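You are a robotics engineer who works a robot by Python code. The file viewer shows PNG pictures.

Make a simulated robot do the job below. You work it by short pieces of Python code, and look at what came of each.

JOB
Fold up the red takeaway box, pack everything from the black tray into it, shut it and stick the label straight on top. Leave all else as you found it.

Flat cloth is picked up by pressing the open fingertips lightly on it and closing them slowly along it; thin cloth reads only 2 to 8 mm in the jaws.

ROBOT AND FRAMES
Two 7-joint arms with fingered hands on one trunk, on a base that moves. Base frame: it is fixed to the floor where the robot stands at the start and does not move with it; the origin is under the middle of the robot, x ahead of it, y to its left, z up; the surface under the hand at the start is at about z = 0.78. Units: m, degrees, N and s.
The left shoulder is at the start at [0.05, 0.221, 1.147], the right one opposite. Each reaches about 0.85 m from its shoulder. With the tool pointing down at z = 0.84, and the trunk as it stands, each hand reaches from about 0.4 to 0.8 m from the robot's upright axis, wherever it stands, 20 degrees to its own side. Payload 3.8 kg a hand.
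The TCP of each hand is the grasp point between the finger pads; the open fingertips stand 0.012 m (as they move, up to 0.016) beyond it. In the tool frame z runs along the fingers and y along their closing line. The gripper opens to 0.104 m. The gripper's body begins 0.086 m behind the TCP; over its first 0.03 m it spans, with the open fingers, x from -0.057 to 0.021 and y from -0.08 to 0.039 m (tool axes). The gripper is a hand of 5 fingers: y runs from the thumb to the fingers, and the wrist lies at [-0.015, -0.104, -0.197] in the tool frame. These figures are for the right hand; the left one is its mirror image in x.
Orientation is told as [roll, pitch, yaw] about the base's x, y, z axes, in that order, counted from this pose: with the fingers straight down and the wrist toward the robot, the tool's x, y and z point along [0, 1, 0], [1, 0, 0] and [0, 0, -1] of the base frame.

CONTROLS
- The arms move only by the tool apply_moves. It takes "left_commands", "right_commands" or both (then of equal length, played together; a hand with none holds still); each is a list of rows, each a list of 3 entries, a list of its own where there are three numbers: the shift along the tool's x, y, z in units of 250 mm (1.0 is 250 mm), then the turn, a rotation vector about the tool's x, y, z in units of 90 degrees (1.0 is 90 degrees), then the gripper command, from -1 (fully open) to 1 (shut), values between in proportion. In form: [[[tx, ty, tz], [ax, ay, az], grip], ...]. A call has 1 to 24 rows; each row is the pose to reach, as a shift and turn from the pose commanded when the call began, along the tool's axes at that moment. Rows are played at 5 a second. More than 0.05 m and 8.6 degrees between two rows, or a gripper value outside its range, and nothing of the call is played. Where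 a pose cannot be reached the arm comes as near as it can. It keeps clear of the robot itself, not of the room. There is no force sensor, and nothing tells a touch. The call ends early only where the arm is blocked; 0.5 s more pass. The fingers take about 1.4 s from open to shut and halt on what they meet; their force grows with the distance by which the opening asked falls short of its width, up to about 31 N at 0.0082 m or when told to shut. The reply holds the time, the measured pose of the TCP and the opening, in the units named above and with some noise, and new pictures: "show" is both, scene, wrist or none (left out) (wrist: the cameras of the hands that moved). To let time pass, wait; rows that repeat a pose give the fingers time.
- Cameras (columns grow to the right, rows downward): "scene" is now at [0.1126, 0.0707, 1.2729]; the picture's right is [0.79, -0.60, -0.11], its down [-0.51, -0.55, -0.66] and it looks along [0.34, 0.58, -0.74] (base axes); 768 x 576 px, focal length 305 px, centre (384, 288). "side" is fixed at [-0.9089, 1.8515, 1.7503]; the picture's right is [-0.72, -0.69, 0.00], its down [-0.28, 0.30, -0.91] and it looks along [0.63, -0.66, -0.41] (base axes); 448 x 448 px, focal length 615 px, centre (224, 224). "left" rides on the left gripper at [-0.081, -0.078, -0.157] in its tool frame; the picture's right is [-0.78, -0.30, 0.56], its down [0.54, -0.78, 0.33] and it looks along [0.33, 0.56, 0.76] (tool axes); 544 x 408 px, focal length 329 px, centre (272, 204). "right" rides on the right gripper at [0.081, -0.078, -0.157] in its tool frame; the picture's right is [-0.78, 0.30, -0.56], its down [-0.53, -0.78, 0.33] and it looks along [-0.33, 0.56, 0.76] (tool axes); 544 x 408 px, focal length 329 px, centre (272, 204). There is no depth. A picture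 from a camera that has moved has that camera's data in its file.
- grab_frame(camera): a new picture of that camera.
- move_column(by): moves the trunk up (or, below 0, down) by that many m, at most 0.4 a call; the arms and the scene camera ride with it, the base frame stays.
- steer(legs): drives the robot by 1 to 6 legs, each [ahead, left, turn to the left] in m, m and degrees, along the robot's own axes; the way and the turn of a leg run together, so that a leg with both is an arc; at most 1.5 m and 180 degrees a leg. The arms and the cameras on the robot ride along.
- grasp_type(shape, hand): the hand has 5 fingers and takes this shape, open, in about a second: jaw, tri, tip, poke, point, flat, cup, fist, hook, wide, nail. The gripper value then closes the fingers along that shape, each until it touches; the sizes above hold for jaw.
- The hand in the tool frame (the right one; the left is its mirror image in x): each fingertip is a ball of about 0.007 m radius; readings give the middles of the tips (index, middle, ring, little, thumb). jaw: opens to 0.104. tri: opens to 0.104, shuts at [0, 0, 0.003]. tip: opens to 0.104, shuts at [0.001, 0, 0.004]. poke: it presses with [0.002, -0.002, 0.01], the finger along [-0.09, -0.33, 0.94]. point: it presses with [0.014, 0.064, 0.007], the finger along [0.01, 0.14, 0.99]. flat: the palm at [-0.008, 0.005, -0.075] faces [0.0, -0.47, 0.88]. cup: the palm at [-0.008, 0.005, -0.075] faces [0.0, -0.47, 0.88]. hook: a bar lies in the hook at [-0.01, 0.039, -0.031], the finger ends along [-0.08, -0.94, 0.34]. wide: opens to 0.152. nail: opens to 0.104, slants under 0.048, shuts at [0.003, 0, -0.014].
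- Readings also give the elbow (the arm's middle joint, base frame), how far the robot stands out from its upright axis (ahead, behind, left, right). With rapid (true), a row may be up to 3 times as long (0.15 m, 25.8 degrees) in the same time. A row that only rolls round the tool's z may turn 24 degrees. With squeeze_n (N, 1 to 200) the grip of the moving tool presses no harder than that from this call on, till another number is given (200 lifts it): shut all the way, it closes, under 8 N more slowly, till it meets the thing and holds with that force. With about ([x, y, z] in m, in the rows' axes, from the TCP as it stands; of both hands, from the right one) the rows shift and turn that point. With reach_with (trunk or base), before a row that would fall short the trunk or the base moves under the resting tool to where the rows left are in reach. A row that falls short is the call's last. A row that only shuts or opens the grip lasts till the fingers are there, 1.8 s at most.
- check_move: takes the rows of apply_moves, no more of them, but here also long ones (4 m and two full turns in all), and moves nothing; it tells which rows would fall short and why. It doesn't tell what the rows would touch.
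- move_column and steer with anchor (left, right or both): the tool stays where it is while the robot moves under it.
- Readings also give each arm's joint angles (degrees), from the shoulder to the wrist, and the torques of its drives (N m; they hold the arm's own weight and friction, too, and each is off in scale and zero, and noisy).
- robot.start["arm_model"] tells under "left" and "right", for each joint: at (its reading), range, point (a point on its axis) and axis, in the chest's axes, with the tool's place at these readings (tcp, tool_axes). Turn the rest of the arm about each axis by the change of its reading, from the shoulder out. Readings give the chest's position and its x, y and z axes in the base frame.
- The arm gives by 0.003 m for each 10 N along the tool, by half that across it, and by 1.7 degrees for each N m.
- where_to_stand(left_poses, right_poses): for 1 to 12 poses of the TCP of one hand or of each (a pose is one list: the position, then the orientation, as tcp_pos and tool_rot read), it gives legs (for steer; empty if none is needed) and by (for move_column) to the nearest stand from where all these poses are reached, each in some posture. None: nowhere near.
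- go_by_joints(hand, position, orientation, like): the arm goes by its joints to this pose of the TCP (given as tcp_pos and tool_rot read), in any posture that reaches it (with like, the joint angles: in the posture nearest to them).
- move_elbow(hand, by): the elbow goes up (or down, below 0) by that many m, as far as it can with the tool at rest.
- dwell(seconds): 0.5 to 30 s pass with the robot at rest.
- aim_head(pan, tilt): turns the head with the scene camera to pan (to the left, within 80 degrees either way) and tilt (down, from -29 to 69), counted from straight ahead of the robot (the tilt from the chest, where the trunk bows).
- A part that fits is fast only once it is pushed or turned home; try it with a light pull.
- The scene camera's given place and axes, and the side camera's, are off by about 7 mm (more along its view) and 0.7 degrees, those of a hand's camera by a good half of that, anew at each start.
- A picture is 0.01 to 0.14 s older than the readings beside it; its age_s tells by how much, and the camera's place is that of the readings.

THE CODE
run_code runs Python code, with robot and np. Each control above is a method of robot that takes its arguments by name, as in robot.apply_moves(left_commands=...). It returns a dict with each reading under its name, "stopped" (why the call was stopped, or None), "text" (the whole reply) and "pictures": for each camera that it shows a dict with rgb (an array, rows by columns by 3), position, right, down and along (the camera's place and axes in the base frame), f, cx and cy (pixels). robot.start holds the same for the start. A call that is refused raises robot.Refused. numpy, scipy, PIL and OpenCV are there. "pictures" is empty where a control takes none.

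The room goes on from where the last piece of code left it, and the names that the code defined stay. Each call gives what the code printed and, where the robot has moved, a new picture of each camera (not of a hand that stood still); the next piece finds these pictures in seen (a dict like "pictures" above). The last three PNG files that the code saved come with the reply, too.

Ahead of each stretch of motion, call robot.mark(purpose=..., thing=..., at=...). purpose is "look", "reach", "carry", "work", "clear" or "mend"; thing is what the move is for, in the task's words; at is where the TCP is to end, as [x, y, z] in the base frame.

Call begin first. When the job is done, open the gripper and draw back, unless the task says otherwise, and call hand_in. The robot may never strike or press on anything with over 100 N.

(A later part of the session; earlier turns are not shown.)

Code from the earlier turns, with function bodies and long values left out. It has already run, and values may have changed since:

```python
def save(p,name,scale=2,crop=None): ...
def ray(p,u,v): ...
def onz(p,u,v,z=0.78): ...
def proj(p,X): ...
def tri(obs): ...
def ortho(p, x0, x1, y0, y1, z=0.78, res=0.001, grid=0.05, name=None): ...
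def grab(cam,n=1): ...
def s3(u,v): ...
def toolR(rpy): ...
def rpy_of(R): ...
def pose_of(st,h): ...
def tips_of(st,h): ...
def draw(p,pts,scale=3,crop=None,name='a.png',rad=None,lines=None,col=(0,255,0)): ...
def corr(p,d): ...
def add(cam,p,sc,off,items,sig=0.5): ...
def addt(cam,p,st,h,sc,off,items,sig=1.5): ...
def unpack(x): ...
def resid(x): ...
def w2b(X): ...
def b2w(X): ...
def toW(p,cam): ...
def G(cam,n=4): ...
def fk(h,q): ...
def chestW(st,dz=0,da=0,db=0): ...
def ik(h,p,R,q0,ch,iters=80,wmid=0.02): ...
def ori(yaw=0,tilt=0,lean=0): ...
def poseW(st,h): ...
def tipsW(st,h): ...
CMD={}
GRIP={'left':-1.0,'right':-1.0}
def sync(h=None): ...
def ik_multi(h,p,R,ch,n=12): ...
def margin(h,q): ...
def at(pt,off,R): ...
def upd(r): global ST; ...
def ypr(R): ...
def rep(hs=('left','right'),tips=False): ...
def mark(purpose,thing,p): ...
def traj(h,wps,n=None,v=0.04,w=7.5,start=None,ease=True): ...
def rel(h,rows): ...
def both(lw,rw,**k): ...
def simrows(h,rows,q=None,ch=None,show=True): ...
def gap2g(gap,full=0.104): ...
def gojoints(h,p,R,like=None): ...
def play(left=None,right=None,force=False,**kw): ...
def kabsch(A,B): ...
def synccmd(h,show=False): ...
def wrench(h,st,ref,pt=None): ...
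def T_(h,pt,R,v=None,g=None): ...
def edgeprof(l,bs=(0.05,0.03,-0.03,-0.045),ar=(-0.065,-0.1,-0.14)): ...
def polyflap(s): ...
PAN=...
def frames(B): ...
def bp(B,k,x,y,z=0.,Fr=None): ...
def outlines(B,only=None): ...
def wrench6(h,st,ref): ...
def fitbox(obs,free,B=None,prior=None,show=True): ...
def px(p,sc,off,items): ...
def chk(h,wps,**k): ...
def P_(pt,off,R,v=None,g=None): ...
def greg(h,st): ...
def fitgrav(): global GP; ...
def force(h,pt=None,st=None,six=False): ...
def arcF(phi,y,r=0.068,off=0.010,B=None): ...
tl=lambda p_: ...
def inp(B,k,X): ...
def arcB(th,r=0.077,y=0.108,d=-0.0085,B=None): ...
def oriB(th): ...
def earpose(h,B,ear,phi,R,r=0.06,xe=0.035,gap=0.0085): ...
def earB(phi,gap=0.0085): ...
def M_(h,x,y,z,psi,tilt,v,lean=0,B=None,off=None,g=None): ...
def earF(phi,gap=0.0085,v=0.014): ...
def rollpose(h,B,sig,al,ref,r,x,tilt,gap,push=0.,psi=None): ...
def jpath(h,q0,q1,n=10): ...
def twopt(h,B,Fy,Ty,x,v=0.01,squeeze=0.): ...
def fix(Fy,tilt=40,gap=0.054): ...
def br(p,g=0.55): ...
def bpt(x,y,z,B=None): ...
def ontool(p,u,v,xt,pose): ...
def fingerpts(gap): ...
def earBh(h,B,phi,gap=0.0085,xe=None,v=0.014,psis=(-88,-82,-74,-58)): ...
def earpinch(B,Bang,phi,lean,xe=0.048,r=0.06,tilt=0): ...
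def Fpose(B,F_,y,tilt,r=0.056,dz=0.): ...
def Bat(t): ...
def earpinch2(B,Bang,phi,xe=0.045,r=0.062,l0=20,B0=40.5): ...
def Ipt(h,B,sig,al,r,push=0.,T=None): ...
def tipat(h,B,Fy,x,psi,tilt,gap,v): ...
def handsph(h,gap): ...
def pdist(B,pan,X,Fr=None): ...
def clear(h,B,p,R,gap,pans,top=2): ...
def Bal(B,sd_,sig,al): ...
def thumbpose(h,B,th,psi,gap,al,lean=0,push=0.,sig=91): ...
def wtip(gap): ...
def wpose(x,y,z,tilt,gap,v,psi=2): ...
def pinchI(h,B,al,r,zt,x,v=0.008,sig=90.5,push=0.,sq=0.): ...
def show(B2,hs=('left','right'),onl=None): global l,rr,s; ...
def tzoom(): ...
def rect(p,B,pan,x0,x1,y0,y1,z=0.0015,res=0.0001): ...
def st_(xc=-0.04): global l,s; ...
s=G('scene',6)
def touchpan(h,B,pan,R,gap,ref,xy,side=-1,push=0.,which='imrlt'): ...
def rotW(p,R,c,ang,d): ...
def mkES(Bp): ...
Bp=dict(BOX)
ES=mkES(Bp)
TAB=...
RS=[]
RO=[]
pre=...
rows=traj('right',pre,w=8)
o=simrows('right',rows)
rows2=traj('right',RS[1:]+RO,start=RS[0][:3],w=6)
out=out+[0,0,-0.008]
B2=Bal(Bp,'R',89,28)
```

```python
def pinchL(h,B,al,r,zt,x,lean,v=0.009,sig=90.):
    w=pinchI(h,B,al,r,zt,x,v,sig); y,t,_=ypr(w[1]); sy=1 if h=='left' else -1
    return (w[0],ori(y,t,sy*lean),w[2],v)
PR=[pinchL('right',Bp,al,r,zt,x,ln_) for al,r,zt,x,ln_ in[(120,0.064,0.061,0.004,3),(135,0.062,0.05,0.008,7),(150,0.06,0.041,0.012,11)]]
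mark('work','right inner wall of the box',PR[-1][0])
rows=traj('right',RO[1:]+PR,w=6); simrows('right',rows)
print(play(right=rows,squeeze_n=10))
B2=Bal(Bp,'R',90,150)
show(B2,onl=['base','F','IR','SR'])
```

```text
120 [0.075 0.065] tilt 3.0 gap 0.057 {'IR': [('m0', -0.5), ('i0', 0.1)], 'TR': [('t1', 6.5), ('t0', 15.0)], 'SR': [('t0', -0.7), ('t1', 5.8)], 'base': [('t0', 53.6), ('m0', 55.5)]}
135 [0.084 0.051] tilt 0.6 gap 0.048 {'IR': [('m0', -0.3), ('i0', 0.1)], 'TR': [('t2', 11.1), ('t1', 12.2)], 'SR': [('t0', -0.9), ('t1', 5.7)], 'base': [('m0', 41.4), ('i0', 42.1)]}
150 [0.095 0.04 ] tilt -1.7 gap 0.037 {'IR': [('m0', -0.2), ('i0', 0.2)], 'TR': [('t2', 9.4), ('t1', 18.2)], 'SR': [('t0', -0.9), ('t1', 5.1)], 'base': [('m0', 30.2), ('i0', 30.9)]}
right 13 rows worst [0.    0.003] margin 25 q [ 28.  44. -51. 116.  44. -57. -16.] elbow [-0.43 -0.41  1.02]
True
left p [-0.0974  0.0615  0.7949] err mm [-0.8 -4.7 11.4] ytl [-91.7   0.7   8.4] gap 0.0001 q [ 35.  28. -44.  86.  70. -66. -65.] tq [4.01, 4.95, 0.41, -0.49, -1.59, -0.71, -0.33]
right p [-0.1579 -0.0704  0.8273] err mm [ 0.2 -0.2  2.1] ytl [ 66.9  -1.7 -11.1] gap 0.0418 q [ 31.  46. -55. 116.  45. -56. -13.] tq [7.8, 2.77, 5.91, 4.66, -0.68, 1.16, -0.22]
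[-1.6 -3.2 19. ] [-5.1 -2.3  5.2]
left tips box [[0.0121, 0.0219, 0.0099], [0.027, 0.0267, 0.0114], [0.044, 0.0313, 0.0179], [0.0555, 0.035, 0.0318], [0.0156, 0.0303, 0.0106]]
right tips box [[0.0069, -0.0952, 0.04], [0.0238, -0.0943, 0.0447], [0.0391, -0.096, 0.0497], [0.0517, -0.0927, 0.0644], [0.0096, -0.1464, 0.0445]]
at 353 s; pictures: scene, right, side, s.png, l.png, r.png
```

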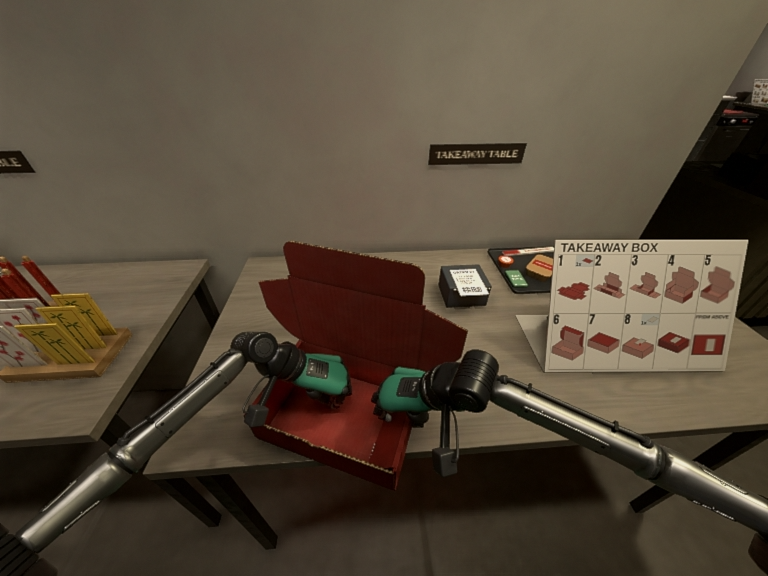

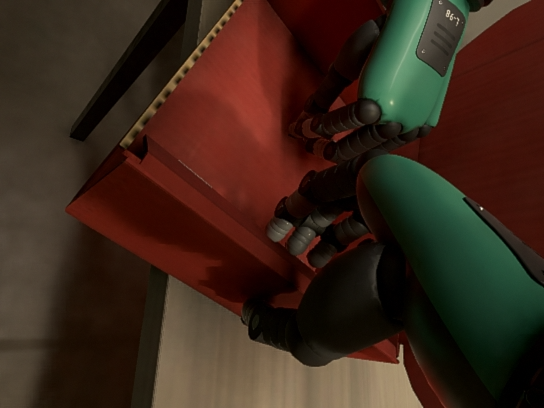

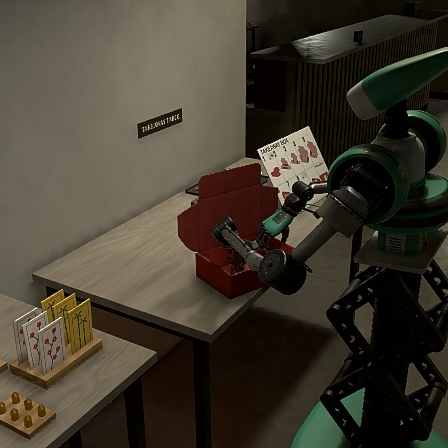

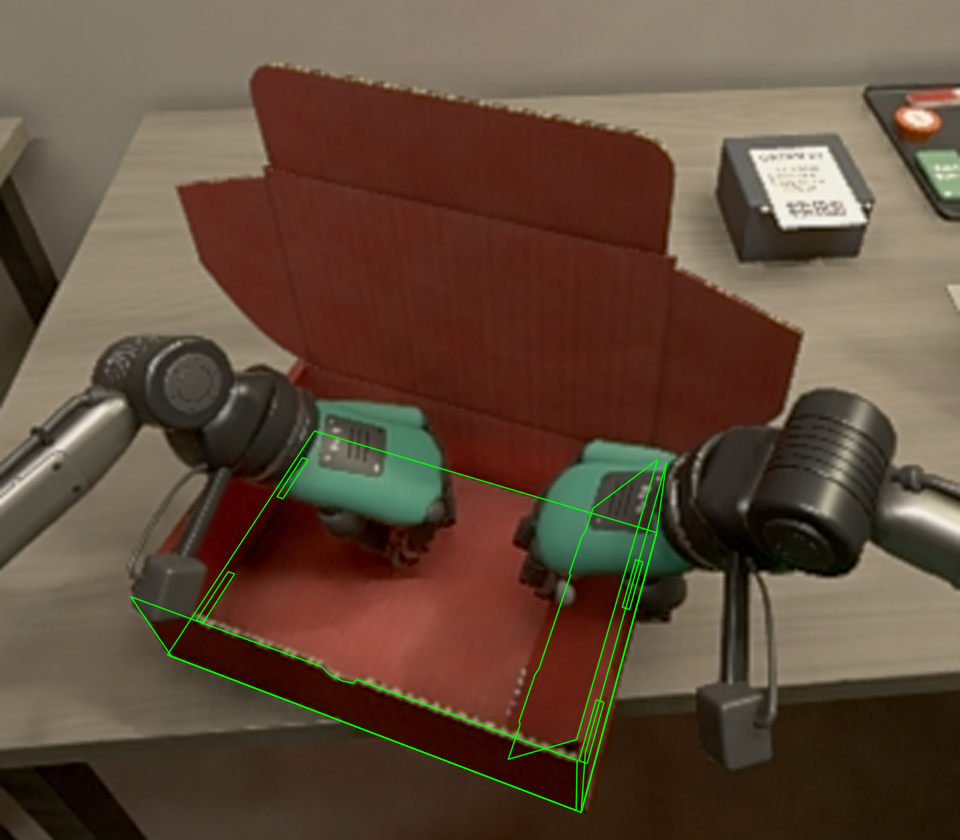

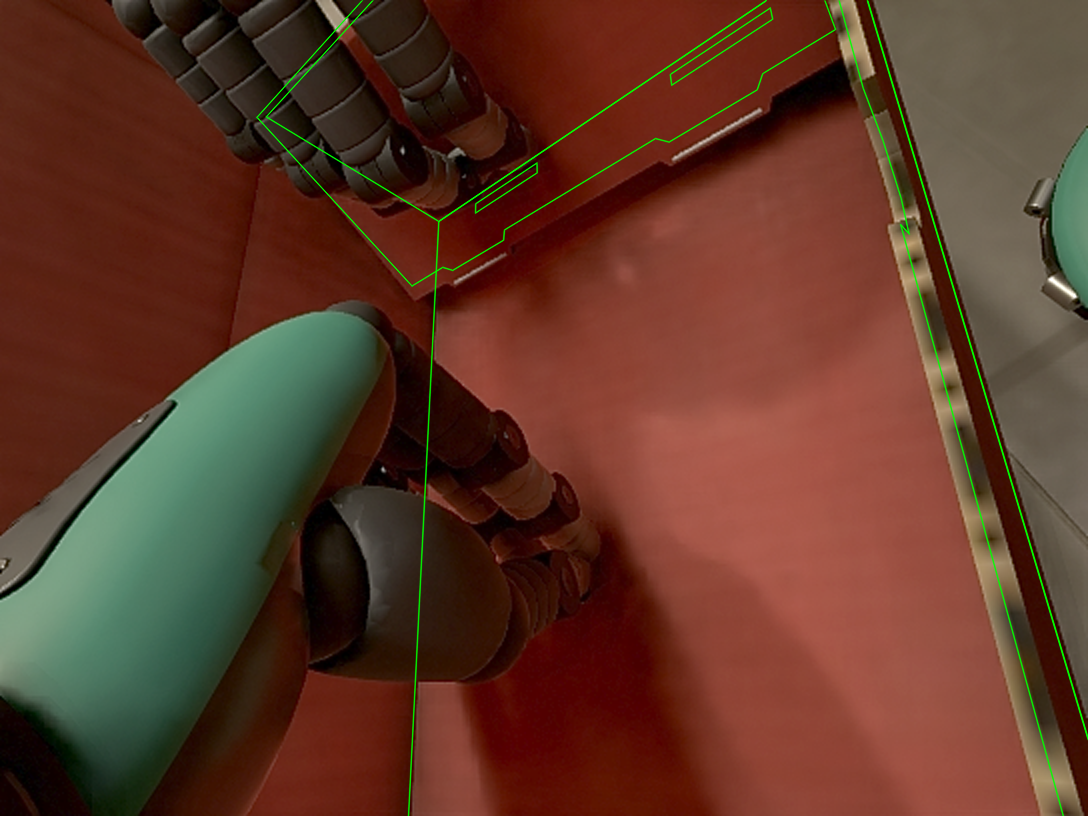

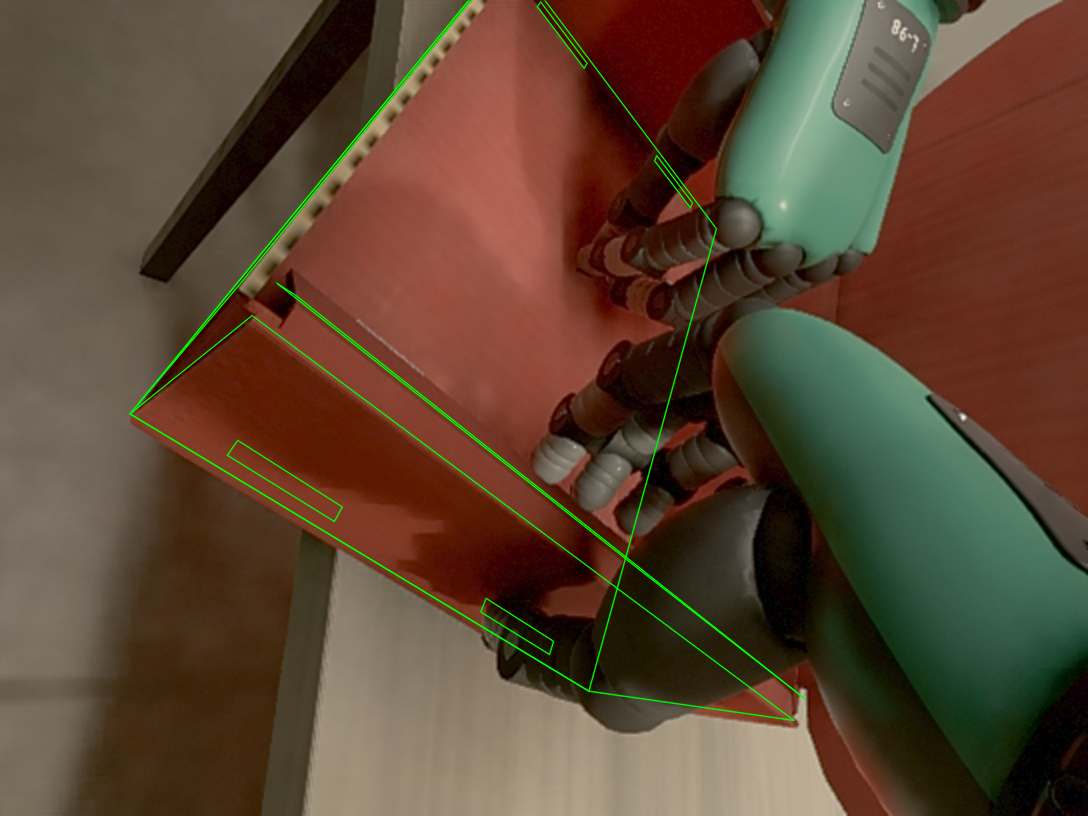

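```python
import inspect
print(PAN)
B2=Bal(Bp,'R',90,145)
show(B2,onl=['base','F','B','SR','TR','IR'])
```

```text
{'base': (None, None, None, [(-0.092, -0.138), (-0.092, 0.138), (0.092, 0.138), (0.092, -0.138)]), 'F': ('base', (-0.092, 0), (0, 1, 0), [(0, -0.135), (-0.082, -0.135), (-0.082, -0.0105), (-0.0745, -0.0075), (-0.0715, 0), (-0.0745, 0.0075), (-0.082, 0.0105), (-0.082, 0.135), (0, 0.135)]), 'B': ('base', (0.092, 0), (0, -1, 0), [(0, -0.135), (0.083, -0.135), (0.083, 0.135), (0, 0.135)]), 'lid': ('B', (0.083, 0), (0, -1, 0), [(0, -0.127), (0.181, -0.127), (0.181, 0.127), (0, 0.127)]), 'tuck': ('lid', (0.181, 0), (0, -1, 0), [(0, -0.122), (0.056, -0.122), (0.07, -0.116), (0.076, -0.102), (0.076, 0.102), (0.07, 0.116), (0.056, 0.122), (0, 0.122)]), 'eFL': ('F', (0, 0.135), (1, 0, 0), [(-0.003, 0), (-0.003, 0.087), (-0.0637, 0.087), (-0.0765, 0.062), (-0.08, 0)]), 'eBL': ('B', (0, 0.135), (1, 0, 0), [(0.003, 0), (0.003, 0.087), (0.0656, 0.087), (0.0768, 0.0624), (0.081, 0)]), 'SL': ('base', (0, 0.138), (1, 0, 0), [(-0.092, 0), (-0.092, 0.083), (0.092, 0.083), (0.092, 0)]), 'TL': ('SL', (0, 0.083), (1, 0, 0), [(-0.089, 0), (-0.089, 0.007), (0.089, 0.007), (0.089, 0)]), 'IL': ('TL', (0, 0.007), (1, 0, 0), [(-0.089, 0), (-0.0853, 0.0807), (-0.066, 0.0807), (-0.063, 0.0837), (-0.035, 0.0837), (-0.032, 0.0807), (0.032, 0.0807), (0.035, 0.0837), (0.063, 0.0837), (0.066, 0.0807), (0.0853, 0.0807), (0.089, 0)]), 'fL': ('lid', (0, 0.127), (1, 0, 0), [(np.float64(0.002), np.float64(0.0)), (np.float64(0.003394982955388876), np.float64(0.012166666666666666)), (np.float64(0.007686276382231469), np.float64(0.024333333333333332)), (np.float64(0.01523811586453015), np.float64(0.0365)), (np.float64(0.026862525967279928), np.float64(0.048666666666666664)), (np.float64(0.044481199098679085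), np.float64(0.06083333333333332)), (np.float64(0.075), np.float64(0.073)), (0.1465, 0.073), (0.173, 0)]), 'eFR': ('F', (0, -0.135), (-1, 0, 0), [(-0.003, 0), (-0.003, -0.087), (-0.0637, -0.087), (-0.0765, -0.062), (-0.08, 0)]), 'eBR': ('B', (0, -0.135), (-1, 0, 0), [(0.003, 0), (0.003, -0.087), (0.0656, -0.087), (0.0768, -0.0624), (0.081, 0)]), 'SR': ('base', (0, -0.138), (-1, 0, 0), [(-0.092, 0), (-0.092, -0.083), (0.092, -0.083), (0.092, 0)]), 'TR': ('SR', (0, -0.083), (-1, 0, 0), [(-0.089, 0), (-0.089, -0.007), (0.089, -0.007), (0.089, 0)]), 'IR': ('TR', (0, -0.007), (-1, 0, 0), [(-0.089, 0), (-0.0853, -0.0807), (-0.066, -0.0807), (-0.063, -0.0837), (-0.035, -0.0837), (-0.032, -0.0807), (0.032, -0.0807), (0.035, -0.0837), (0.063, -0.0837), (0.066, -0.0807), (0.0853, -0.0807), (0.089, 0)]), 'fR': ('lid', (0, -0.127), (-1, 0, 0), [(np.float64(0.002), np.float64(-0.0)), (np.float64(0.003394982955388876), np.float64(-0.012166666666666666)), (np.float64(0.007686276382231469), np.float64(-0.024333333333333332)), (np.float64(0.01523811586453015), np.float64(-0.0365)), (np.float64(0.026862525967279928), np.float64(-0.048666666666666664)), (np.float64(0.044481199098679085), np.float64(-0.06083333333333332)), (np.float64(0.075), np.float64(-0.073)), (0.1465, -0.073), (0.173, 0)])}
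left p [-0.0974  0.0615  0.7949] err mm [-0.8 -4.7 11.4] ytl [-91.7   0.7   8.4] gap 0.0001 q [ 35.  28. -44.  86.  70. -66. -65.] tq [4.01, 4.95, 0.41, -0.49, -1.59, -0.71, -0.33]
right p [-0.1579 -0.0704  0.8273] err mm [ 0.2 -0.2  2.1] ytl [ 66.9  -1.7 -11.1] gap 0.0418 q [ 31.  46. -55. 116.  45. -56. -13.] tq [7.8, 2.77, 5.91, 4.66, -0.68, 1.16, -0.22]
[-1.6 -3.2 19. ] [-5.1 -2.3  5.2]
left tips box [[0.0121, 0.0219, 0.0099], [0.027, 0.0267, 0.0114], [0.044, 0.0313, 0.0179], [0.0555, 0.035, 0.0318], [0.0156, 0.0303, 0.0106]]
right tips box [[0.0069, -0.0952, 0.04], [0.0238, -0.0943, 0.0447], [0.0391, -0.096, 0.0497], [0.0517, -0.0927, 0.0644], [0.0096, -0.1464, 0.0445]]
at 353 s; pictures: s.png, l.png, r.png
```

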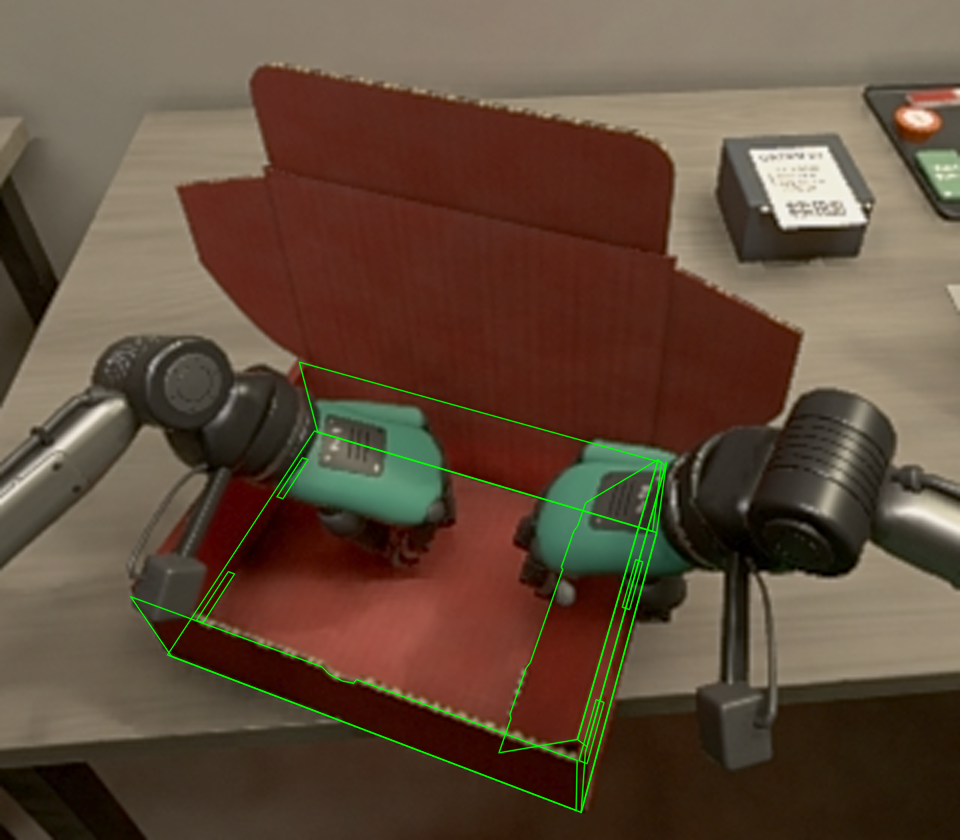

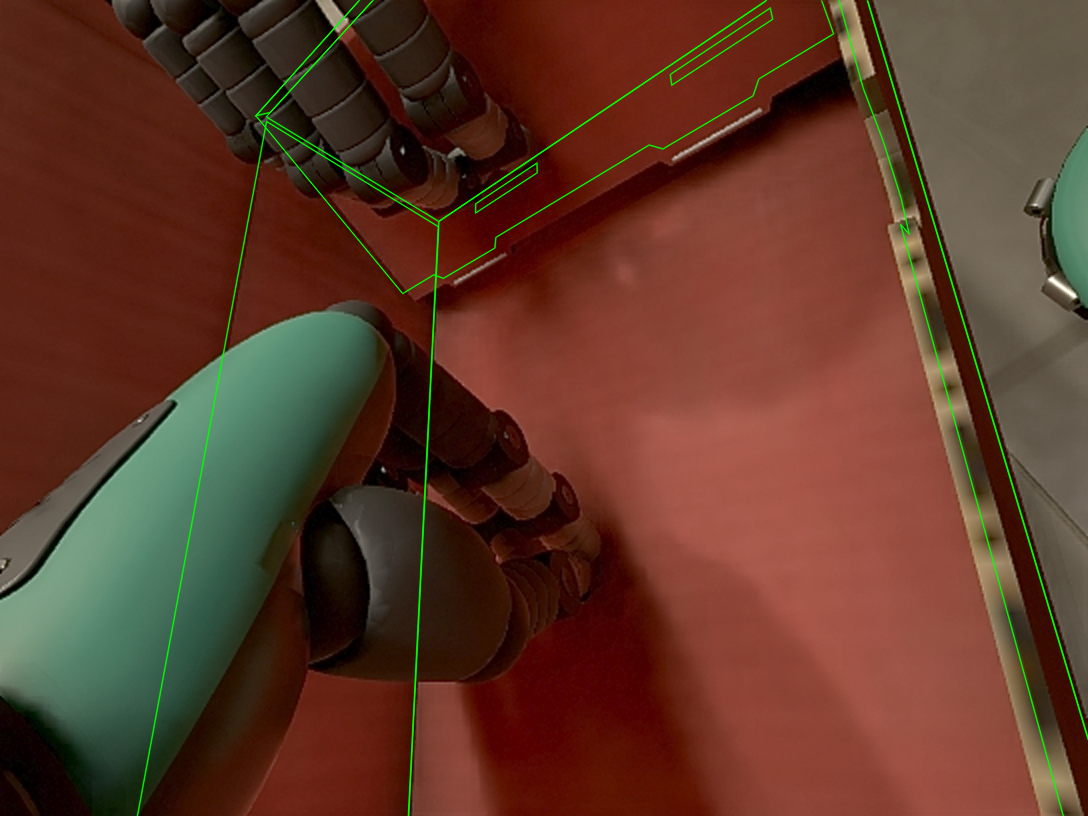

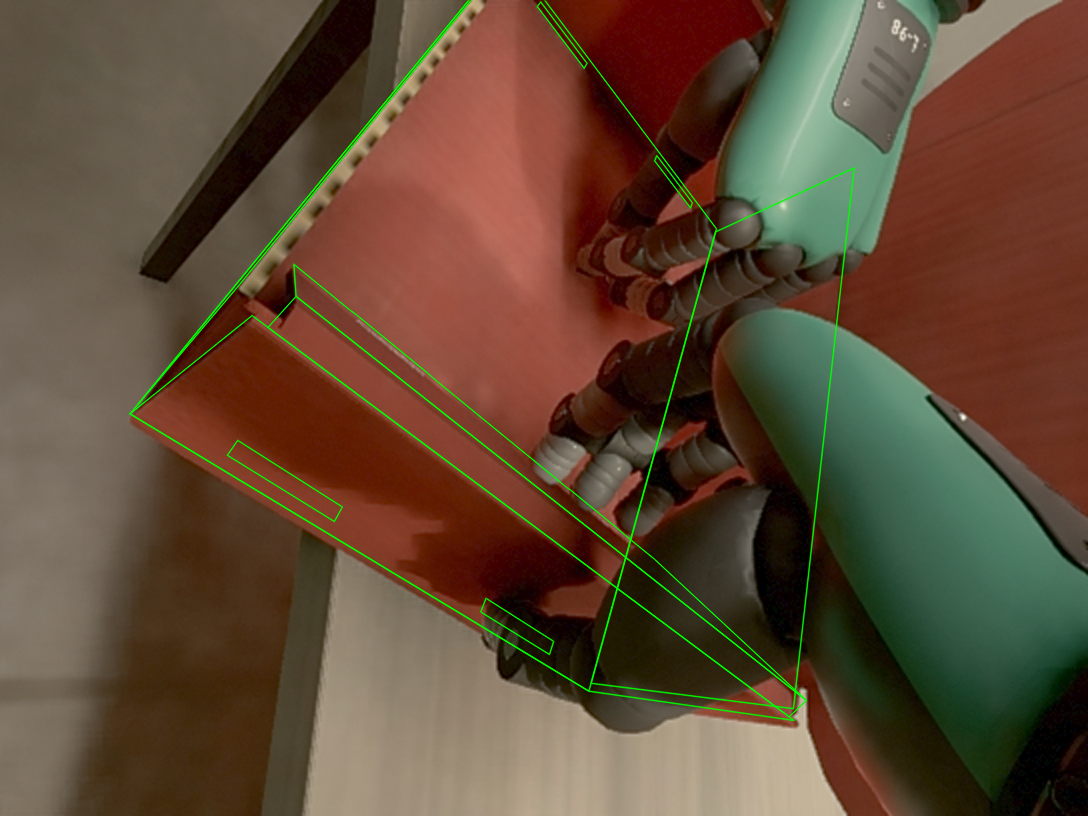

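```python
def bpose(h,B,x,y,z,psi,tilt,lean):
    return bp(B,'base',x,y,z),ori(B['yaw']+psi,tilt,lean)
w1=pinchL('right',Bp,158,0.058,0.036,0.010,18)
w2=pinchL('right',Bp,170,0.058,0.030,0.010,24)
for w in (w1,w2): print(inp(Bp,'base',w[0]).round(4),ypr(w[1]),w[2])
p3,R3=bpose('right',Bp,0.010,-0.135,0.031,90,0,-26)
Bc=dict(Bp,SR=90,TR=90,IR=90)
for (z,ln) in ((0.031,-26),(0.022,-33),(0.022,-36)):
    p,R=bpose('right',Bp,0.010,-0.135,z,90,0,ln)
    print(z,ln,clear('right',Bc,p,R,0.010,['TR','F','B','lid','fR','base'],2))
print(CMD['right'],GRIP)
```

```text
158 [0.102 0.036] tilt -0.3 gap 0.030 {'IR': [('m0', -0.0), ('i0', 0.2)], 'TR': [('t2', 12.4), ('t1', 22.6)], 'SR': [('t0', -0.7), ('t1', 5.8)], 'base': [('m0', 26.5), ('i0', 27.2)]}
170 [0.113 0.029] tilt -1.0 gap 0.019 {'IR': [('m0', 0.1), ('i0', 0.3)], 'TR': [('t2', 16.0), ('t3', 22.2)], 'SR': [('t0', -0.4), ('t1', 5.7)], 'base': [('m0', 20.1), ('i0', 20.8)]}
[ 0.01   -0.1241  0.0394] [ 67.1  -0.3 -18. ] 0.4282495176857476
[ 0.01   -0.1294  0.0332] [ 67.1  -1.  -24. ] 0.6318884591812283
0.031 -26 {'TR': [('p0', 10.0), ('i4', 11.9)], 'F': [('p0', 45.8), ('i4', 51.9)], 'B': [('l0', 39.4), ('l1', 42.1)], 'lid': [('l1', 43.7), ('l0', 44.2)], 'fR': [('l0', 45.5), ('l1', 46.1)], 'base': [('i0', 16.5), ('t0', 21.2)]}
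0.022 -33 {'TR': [('p0', -5.2), ('p1', 8.0)], 'F': [('p0', 31.4), ('i4', 44.0)], 'B': [('l0', 43.4), ('l1', 47.1)], 'lid': [('l0', 50.0), ('l1', 50.1)], 'fR': [('l0', 51.4), ('l1', 52.4)], 'base': [('i0', 7.0), ('t0', 13.1)]}
0.022 -36 {'TR': [('p0', -8.1), ('p1', 5.9)], 'F': [('p0', 27.0), ('i4', 41.0)], 'B': [('l0', 45.1), ('l1', 49.3)], 'lid': [('l0', 50.9), ('l1', 51.8)], 'fR': [('l0', 52.2), ('l1', 54.1)], 'base': [('i0', 6.9), ('t0', 13.1)]}
(array([-0.1581, -0.0701,  0.8252]), array([[-0.9043,  0.3942,  0.1641],
       [ 0.382 ,  0.9186, -0.1015],
       [-0.1908, -0.0291, -0.9812]])) {'left': 1.0, 'right': 0.28897537181083865}
at 353 s; pictures: none, as the robot has not moved
```

```python
mark('work','right inner wall of the box',w2[0])
ok=play(right=traj('right',[w1,w2]),squeeze_n=10)
print(ok)
show(Bal(Bp,'R',90,170),onl=['base','F','B','SR','TR','IR'])
```

```text
True
left p [-0.0974  0.0615  0.7949] err mm [-0.8 -4.7 11.4] ytl [-91.7   0.7   8.4] gap 0.0001 q [ 35.  28. -44.  86.  70. -66. -65.] tq [4.05, 4.93, 0.21, -0.54, -1.68, -0.54, -0.39]
right p [-0.1635 -0.0776  0.8162] err mm [-0.1  0.   1.5] ytl [ 66.4  -0.5 -24.2] gap 0.0299 q [ 24.  48. -56. 121.  23. -51.  -8.] tq [5.84, 3.42, 3.9, 5.38, -0.21, 0.73, -0.1]
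[-2.5 -2.6 20. ] [-2.3 -2.   5.4]
left tips box [[0.0121, 0.0219, 0.0099], [0.027, 0.0267, 0.0114], [0.044, 0.0313, 0.0179], [0.0555, 0.035, 0.0318], [0.0156, 0.0303, 0.0106]]
right tips box [[0.0061, -0.1098, 0.0299], [0.0213, -0.109, 0.0354], [0.0353, -0.1112, 0.0451], [0.045, -0.1078, 0.063], [0.0113, -0.1472, 0.0333]]
at 354 s; pictures: scene, right, side, s.png, l.png, r.png
```

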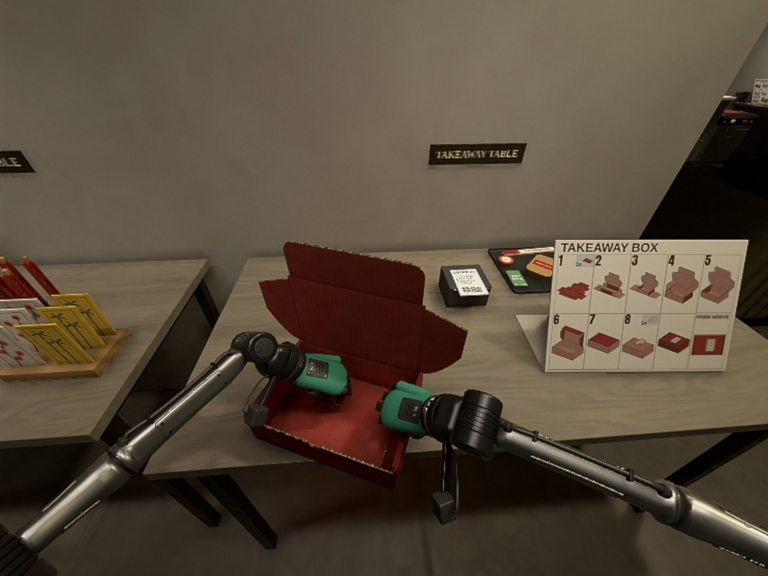

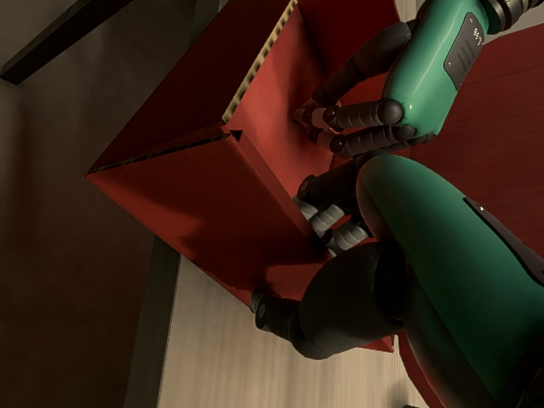

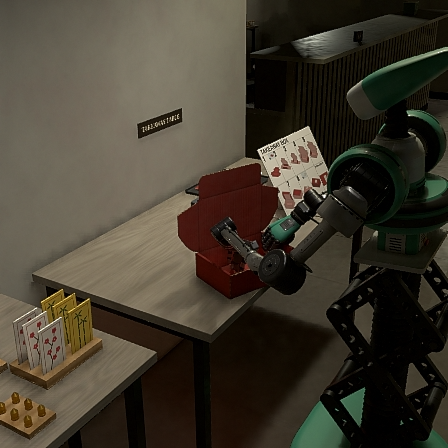

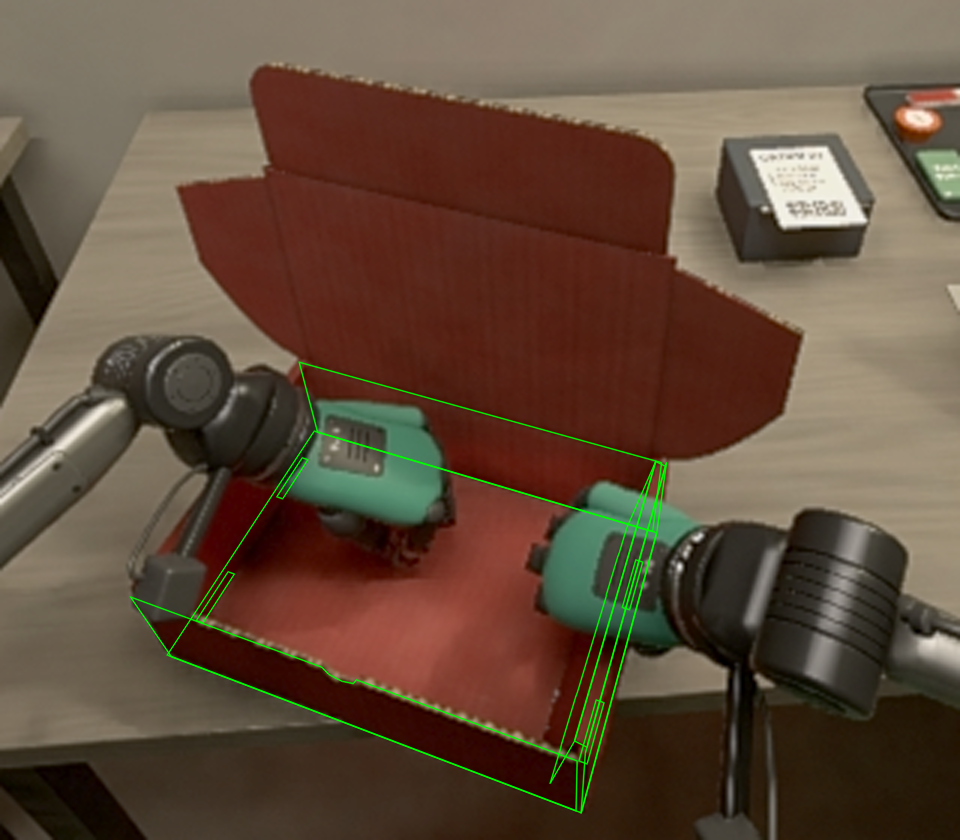

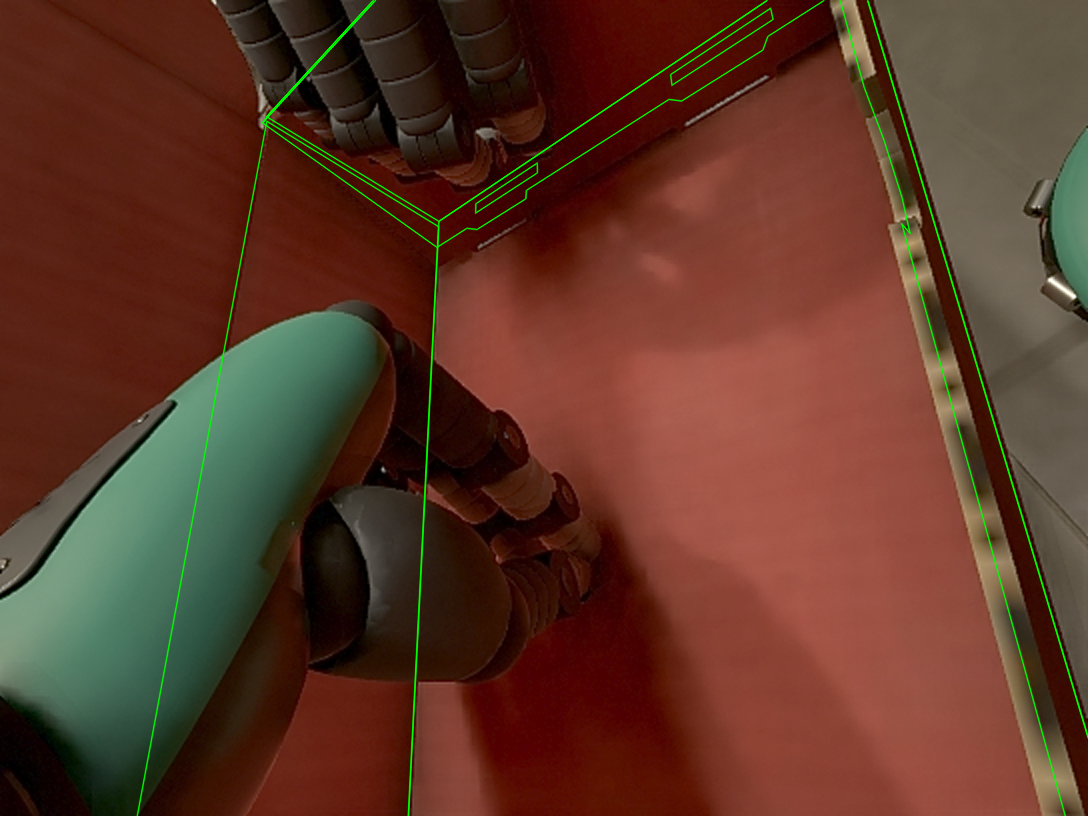

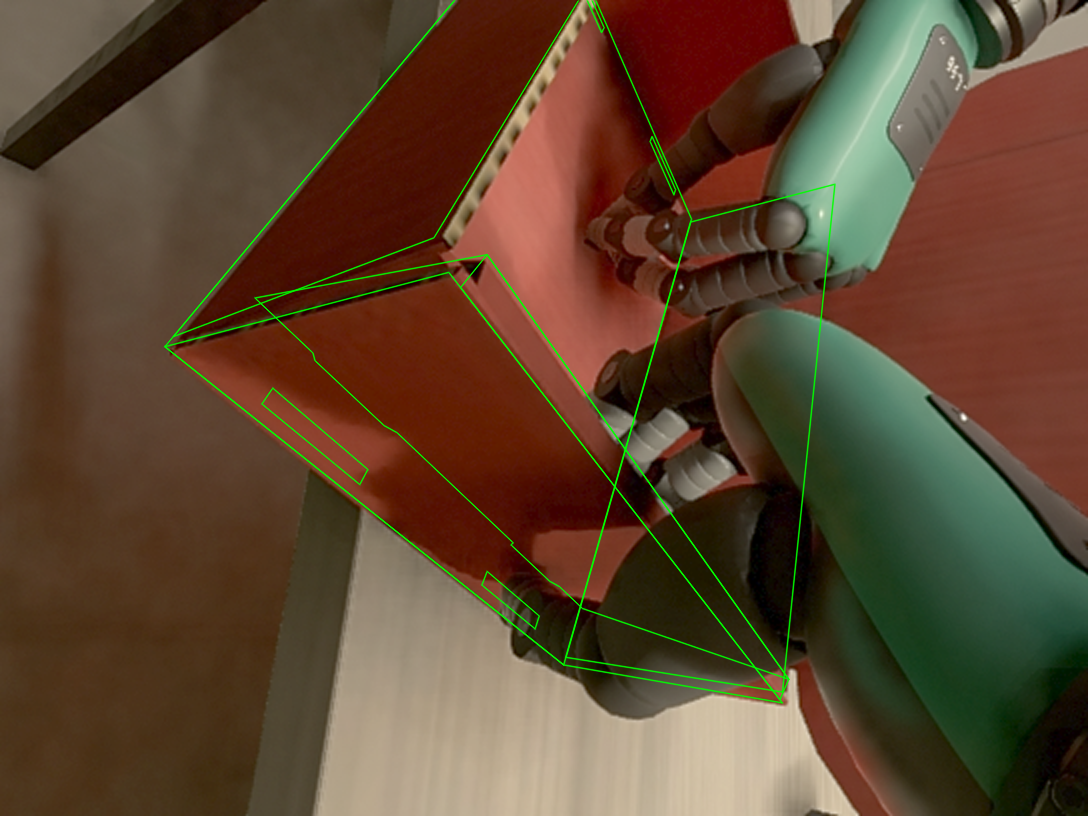

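```python
l=G('left',4); rr=G('right',4)
draw(br(l,0.55),[],4,(100,0,440,170),'l.png')
draw(br(rr,0.5),[],10,(200,100,270,170),'r.png')
draw(br(rr,0.5),[],10,(350,300,420,380),'s.png')
r=robot.grab_frame(camera='left'); print([k for k in r.keys()]); print(r['text'][:600])
```

```text
['stopped', 'text', 'taken', 'pictures']
taken
at 354 s; pictures: l.png, r.png, s.png
```

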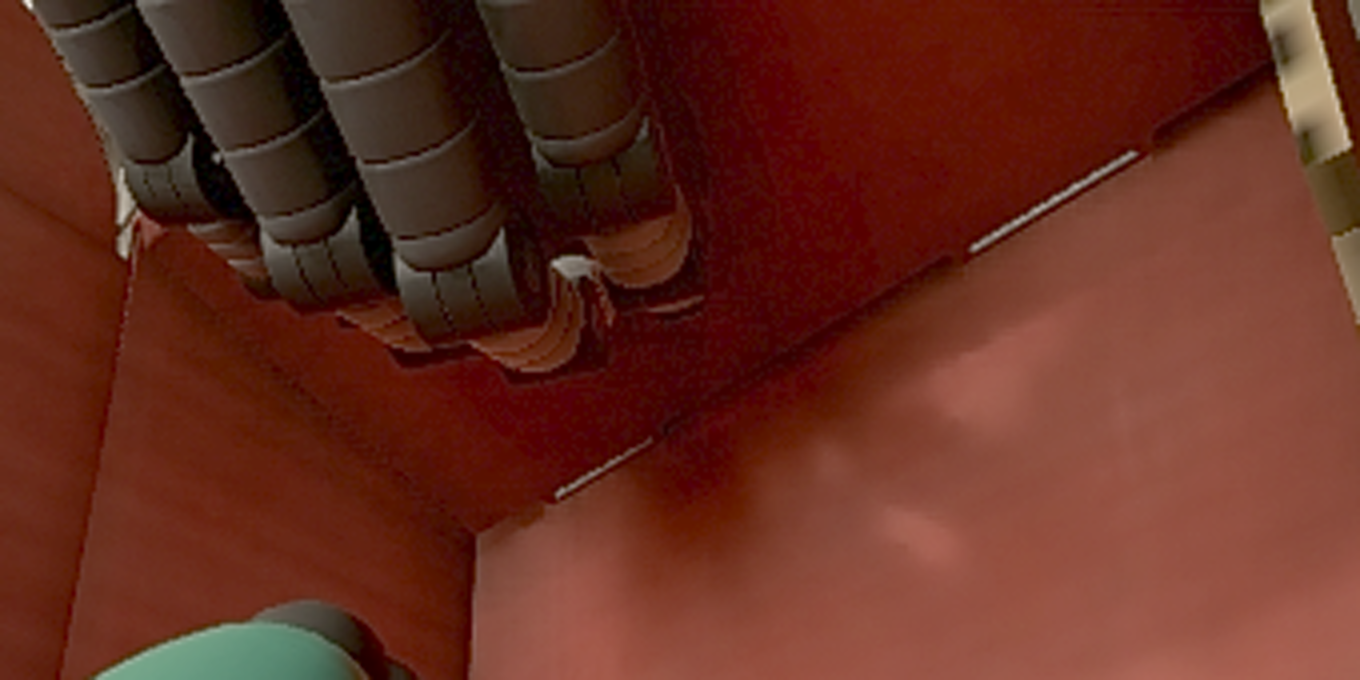

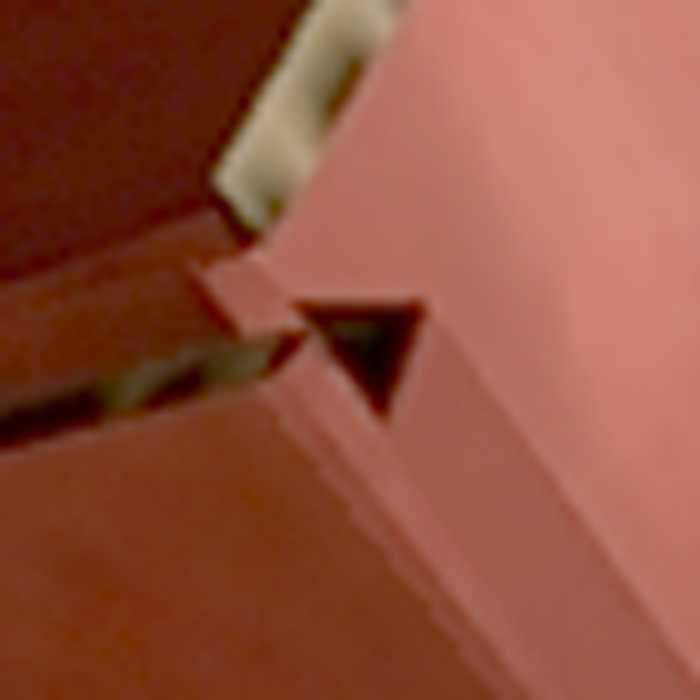

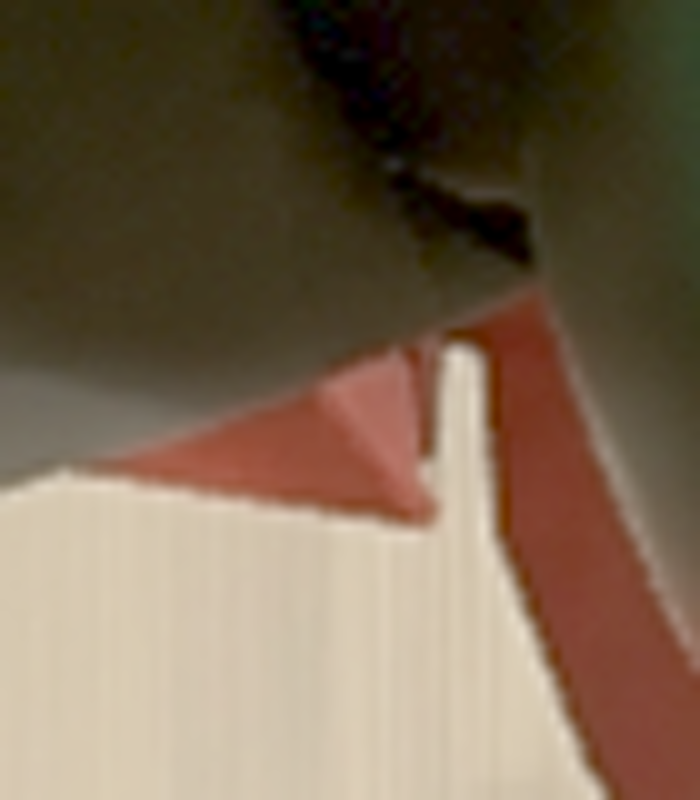

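```python
B2=Bal(Bp,'R',90,162)
for x in (-0.063,-0.035,0.035,0.063):
    print(x,(proj(l,bp(B2,'IR',x,-0.0837,-0.0014))-[100,0])*4)
for al in (158,162,166,170):
    B2=Bal(Bp,'R',90,al); print(al,((proj(l,bp(B2,'IR',-0.063,-0.0837,-0.0014))-[100,0])*4).round(), ((proj(l,bp(B2,'IR',0.063,-0.0837,-0.0014))-[100,0])*4).round())
```

```text
-0.063 [1125.6079  142.381 ]
-0.035 [957.6293 244.364 ]
0.035 [637.4212 438.7684]
0.063 [537.825  499.2352]
158 [1123.  158.] [528. 515.]
162 [1126.  142.] [538. 499.]
166 [1127.  125.] [546. 482.]
170 [1126.  106.] [553. 464.]
at 354 s; pictures: none, as the robot has not moved
```

```python
p3,R3=bpose('right',Bp,0.010,-0.1335,0.031,90,0,-26)
mark('work','right inner wall of the box',p3)
rows=traj('right',[(p3,R3,gap2g(0.010),0.004)]); rows+= [(p3,R3,1.0)]
ok=play(right=rows,squeeze_n=10)
print(ok)
show(dict(Bp,SR=90,TR=75,IR=103),onl=['base','F','B','SR','TR','IR'])
```

```text
True
left p [-0.0973  0.0616  0.7949] err mm [-0.8 -4.6 11.4] ytl [-91.7   0.7   8.4] gap 0.0001 q [ 35.  28. -44.  86.  70. -66. -65.] tq [3.96, 5.37, 0.25, -0.72, -1.8, -0.65, -0.41]
right p [-0.1653 -0.0794  0.818 ] err mm [-0.3  2.1  5.5] ytl [ 66.8   0.4 -26.5] gap 0.0256 q [ 22.  49. -56. 122.  20. -49.  -7.] tq [3.57, 6.52, 2.5, 3.59, 0.13, -0.41, -0.1]
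[-2.4 -3.3 20.1] [0.5 1.7 8.1]
left tips box [[0.0121, 0.022, 0.0099], [0.027, 0.0268, 0.0114], [0.0439, 0.0314, 0.0179], [0.0554, 0.0351, 0.0318], [0.0155, 0.0304, 0.0106]]
right tips box [[0.0058, -0.112, 0.0303], [0.02, -0.1122, 0.0381], [0.0332, -0.1163, 0.0492], [0.0417, -0.1152, 0.0669], [0.0102, -0.1477, 0.0347]]
at 355 s; pictures: scene, right, side, s.png, l.png, r.png
```

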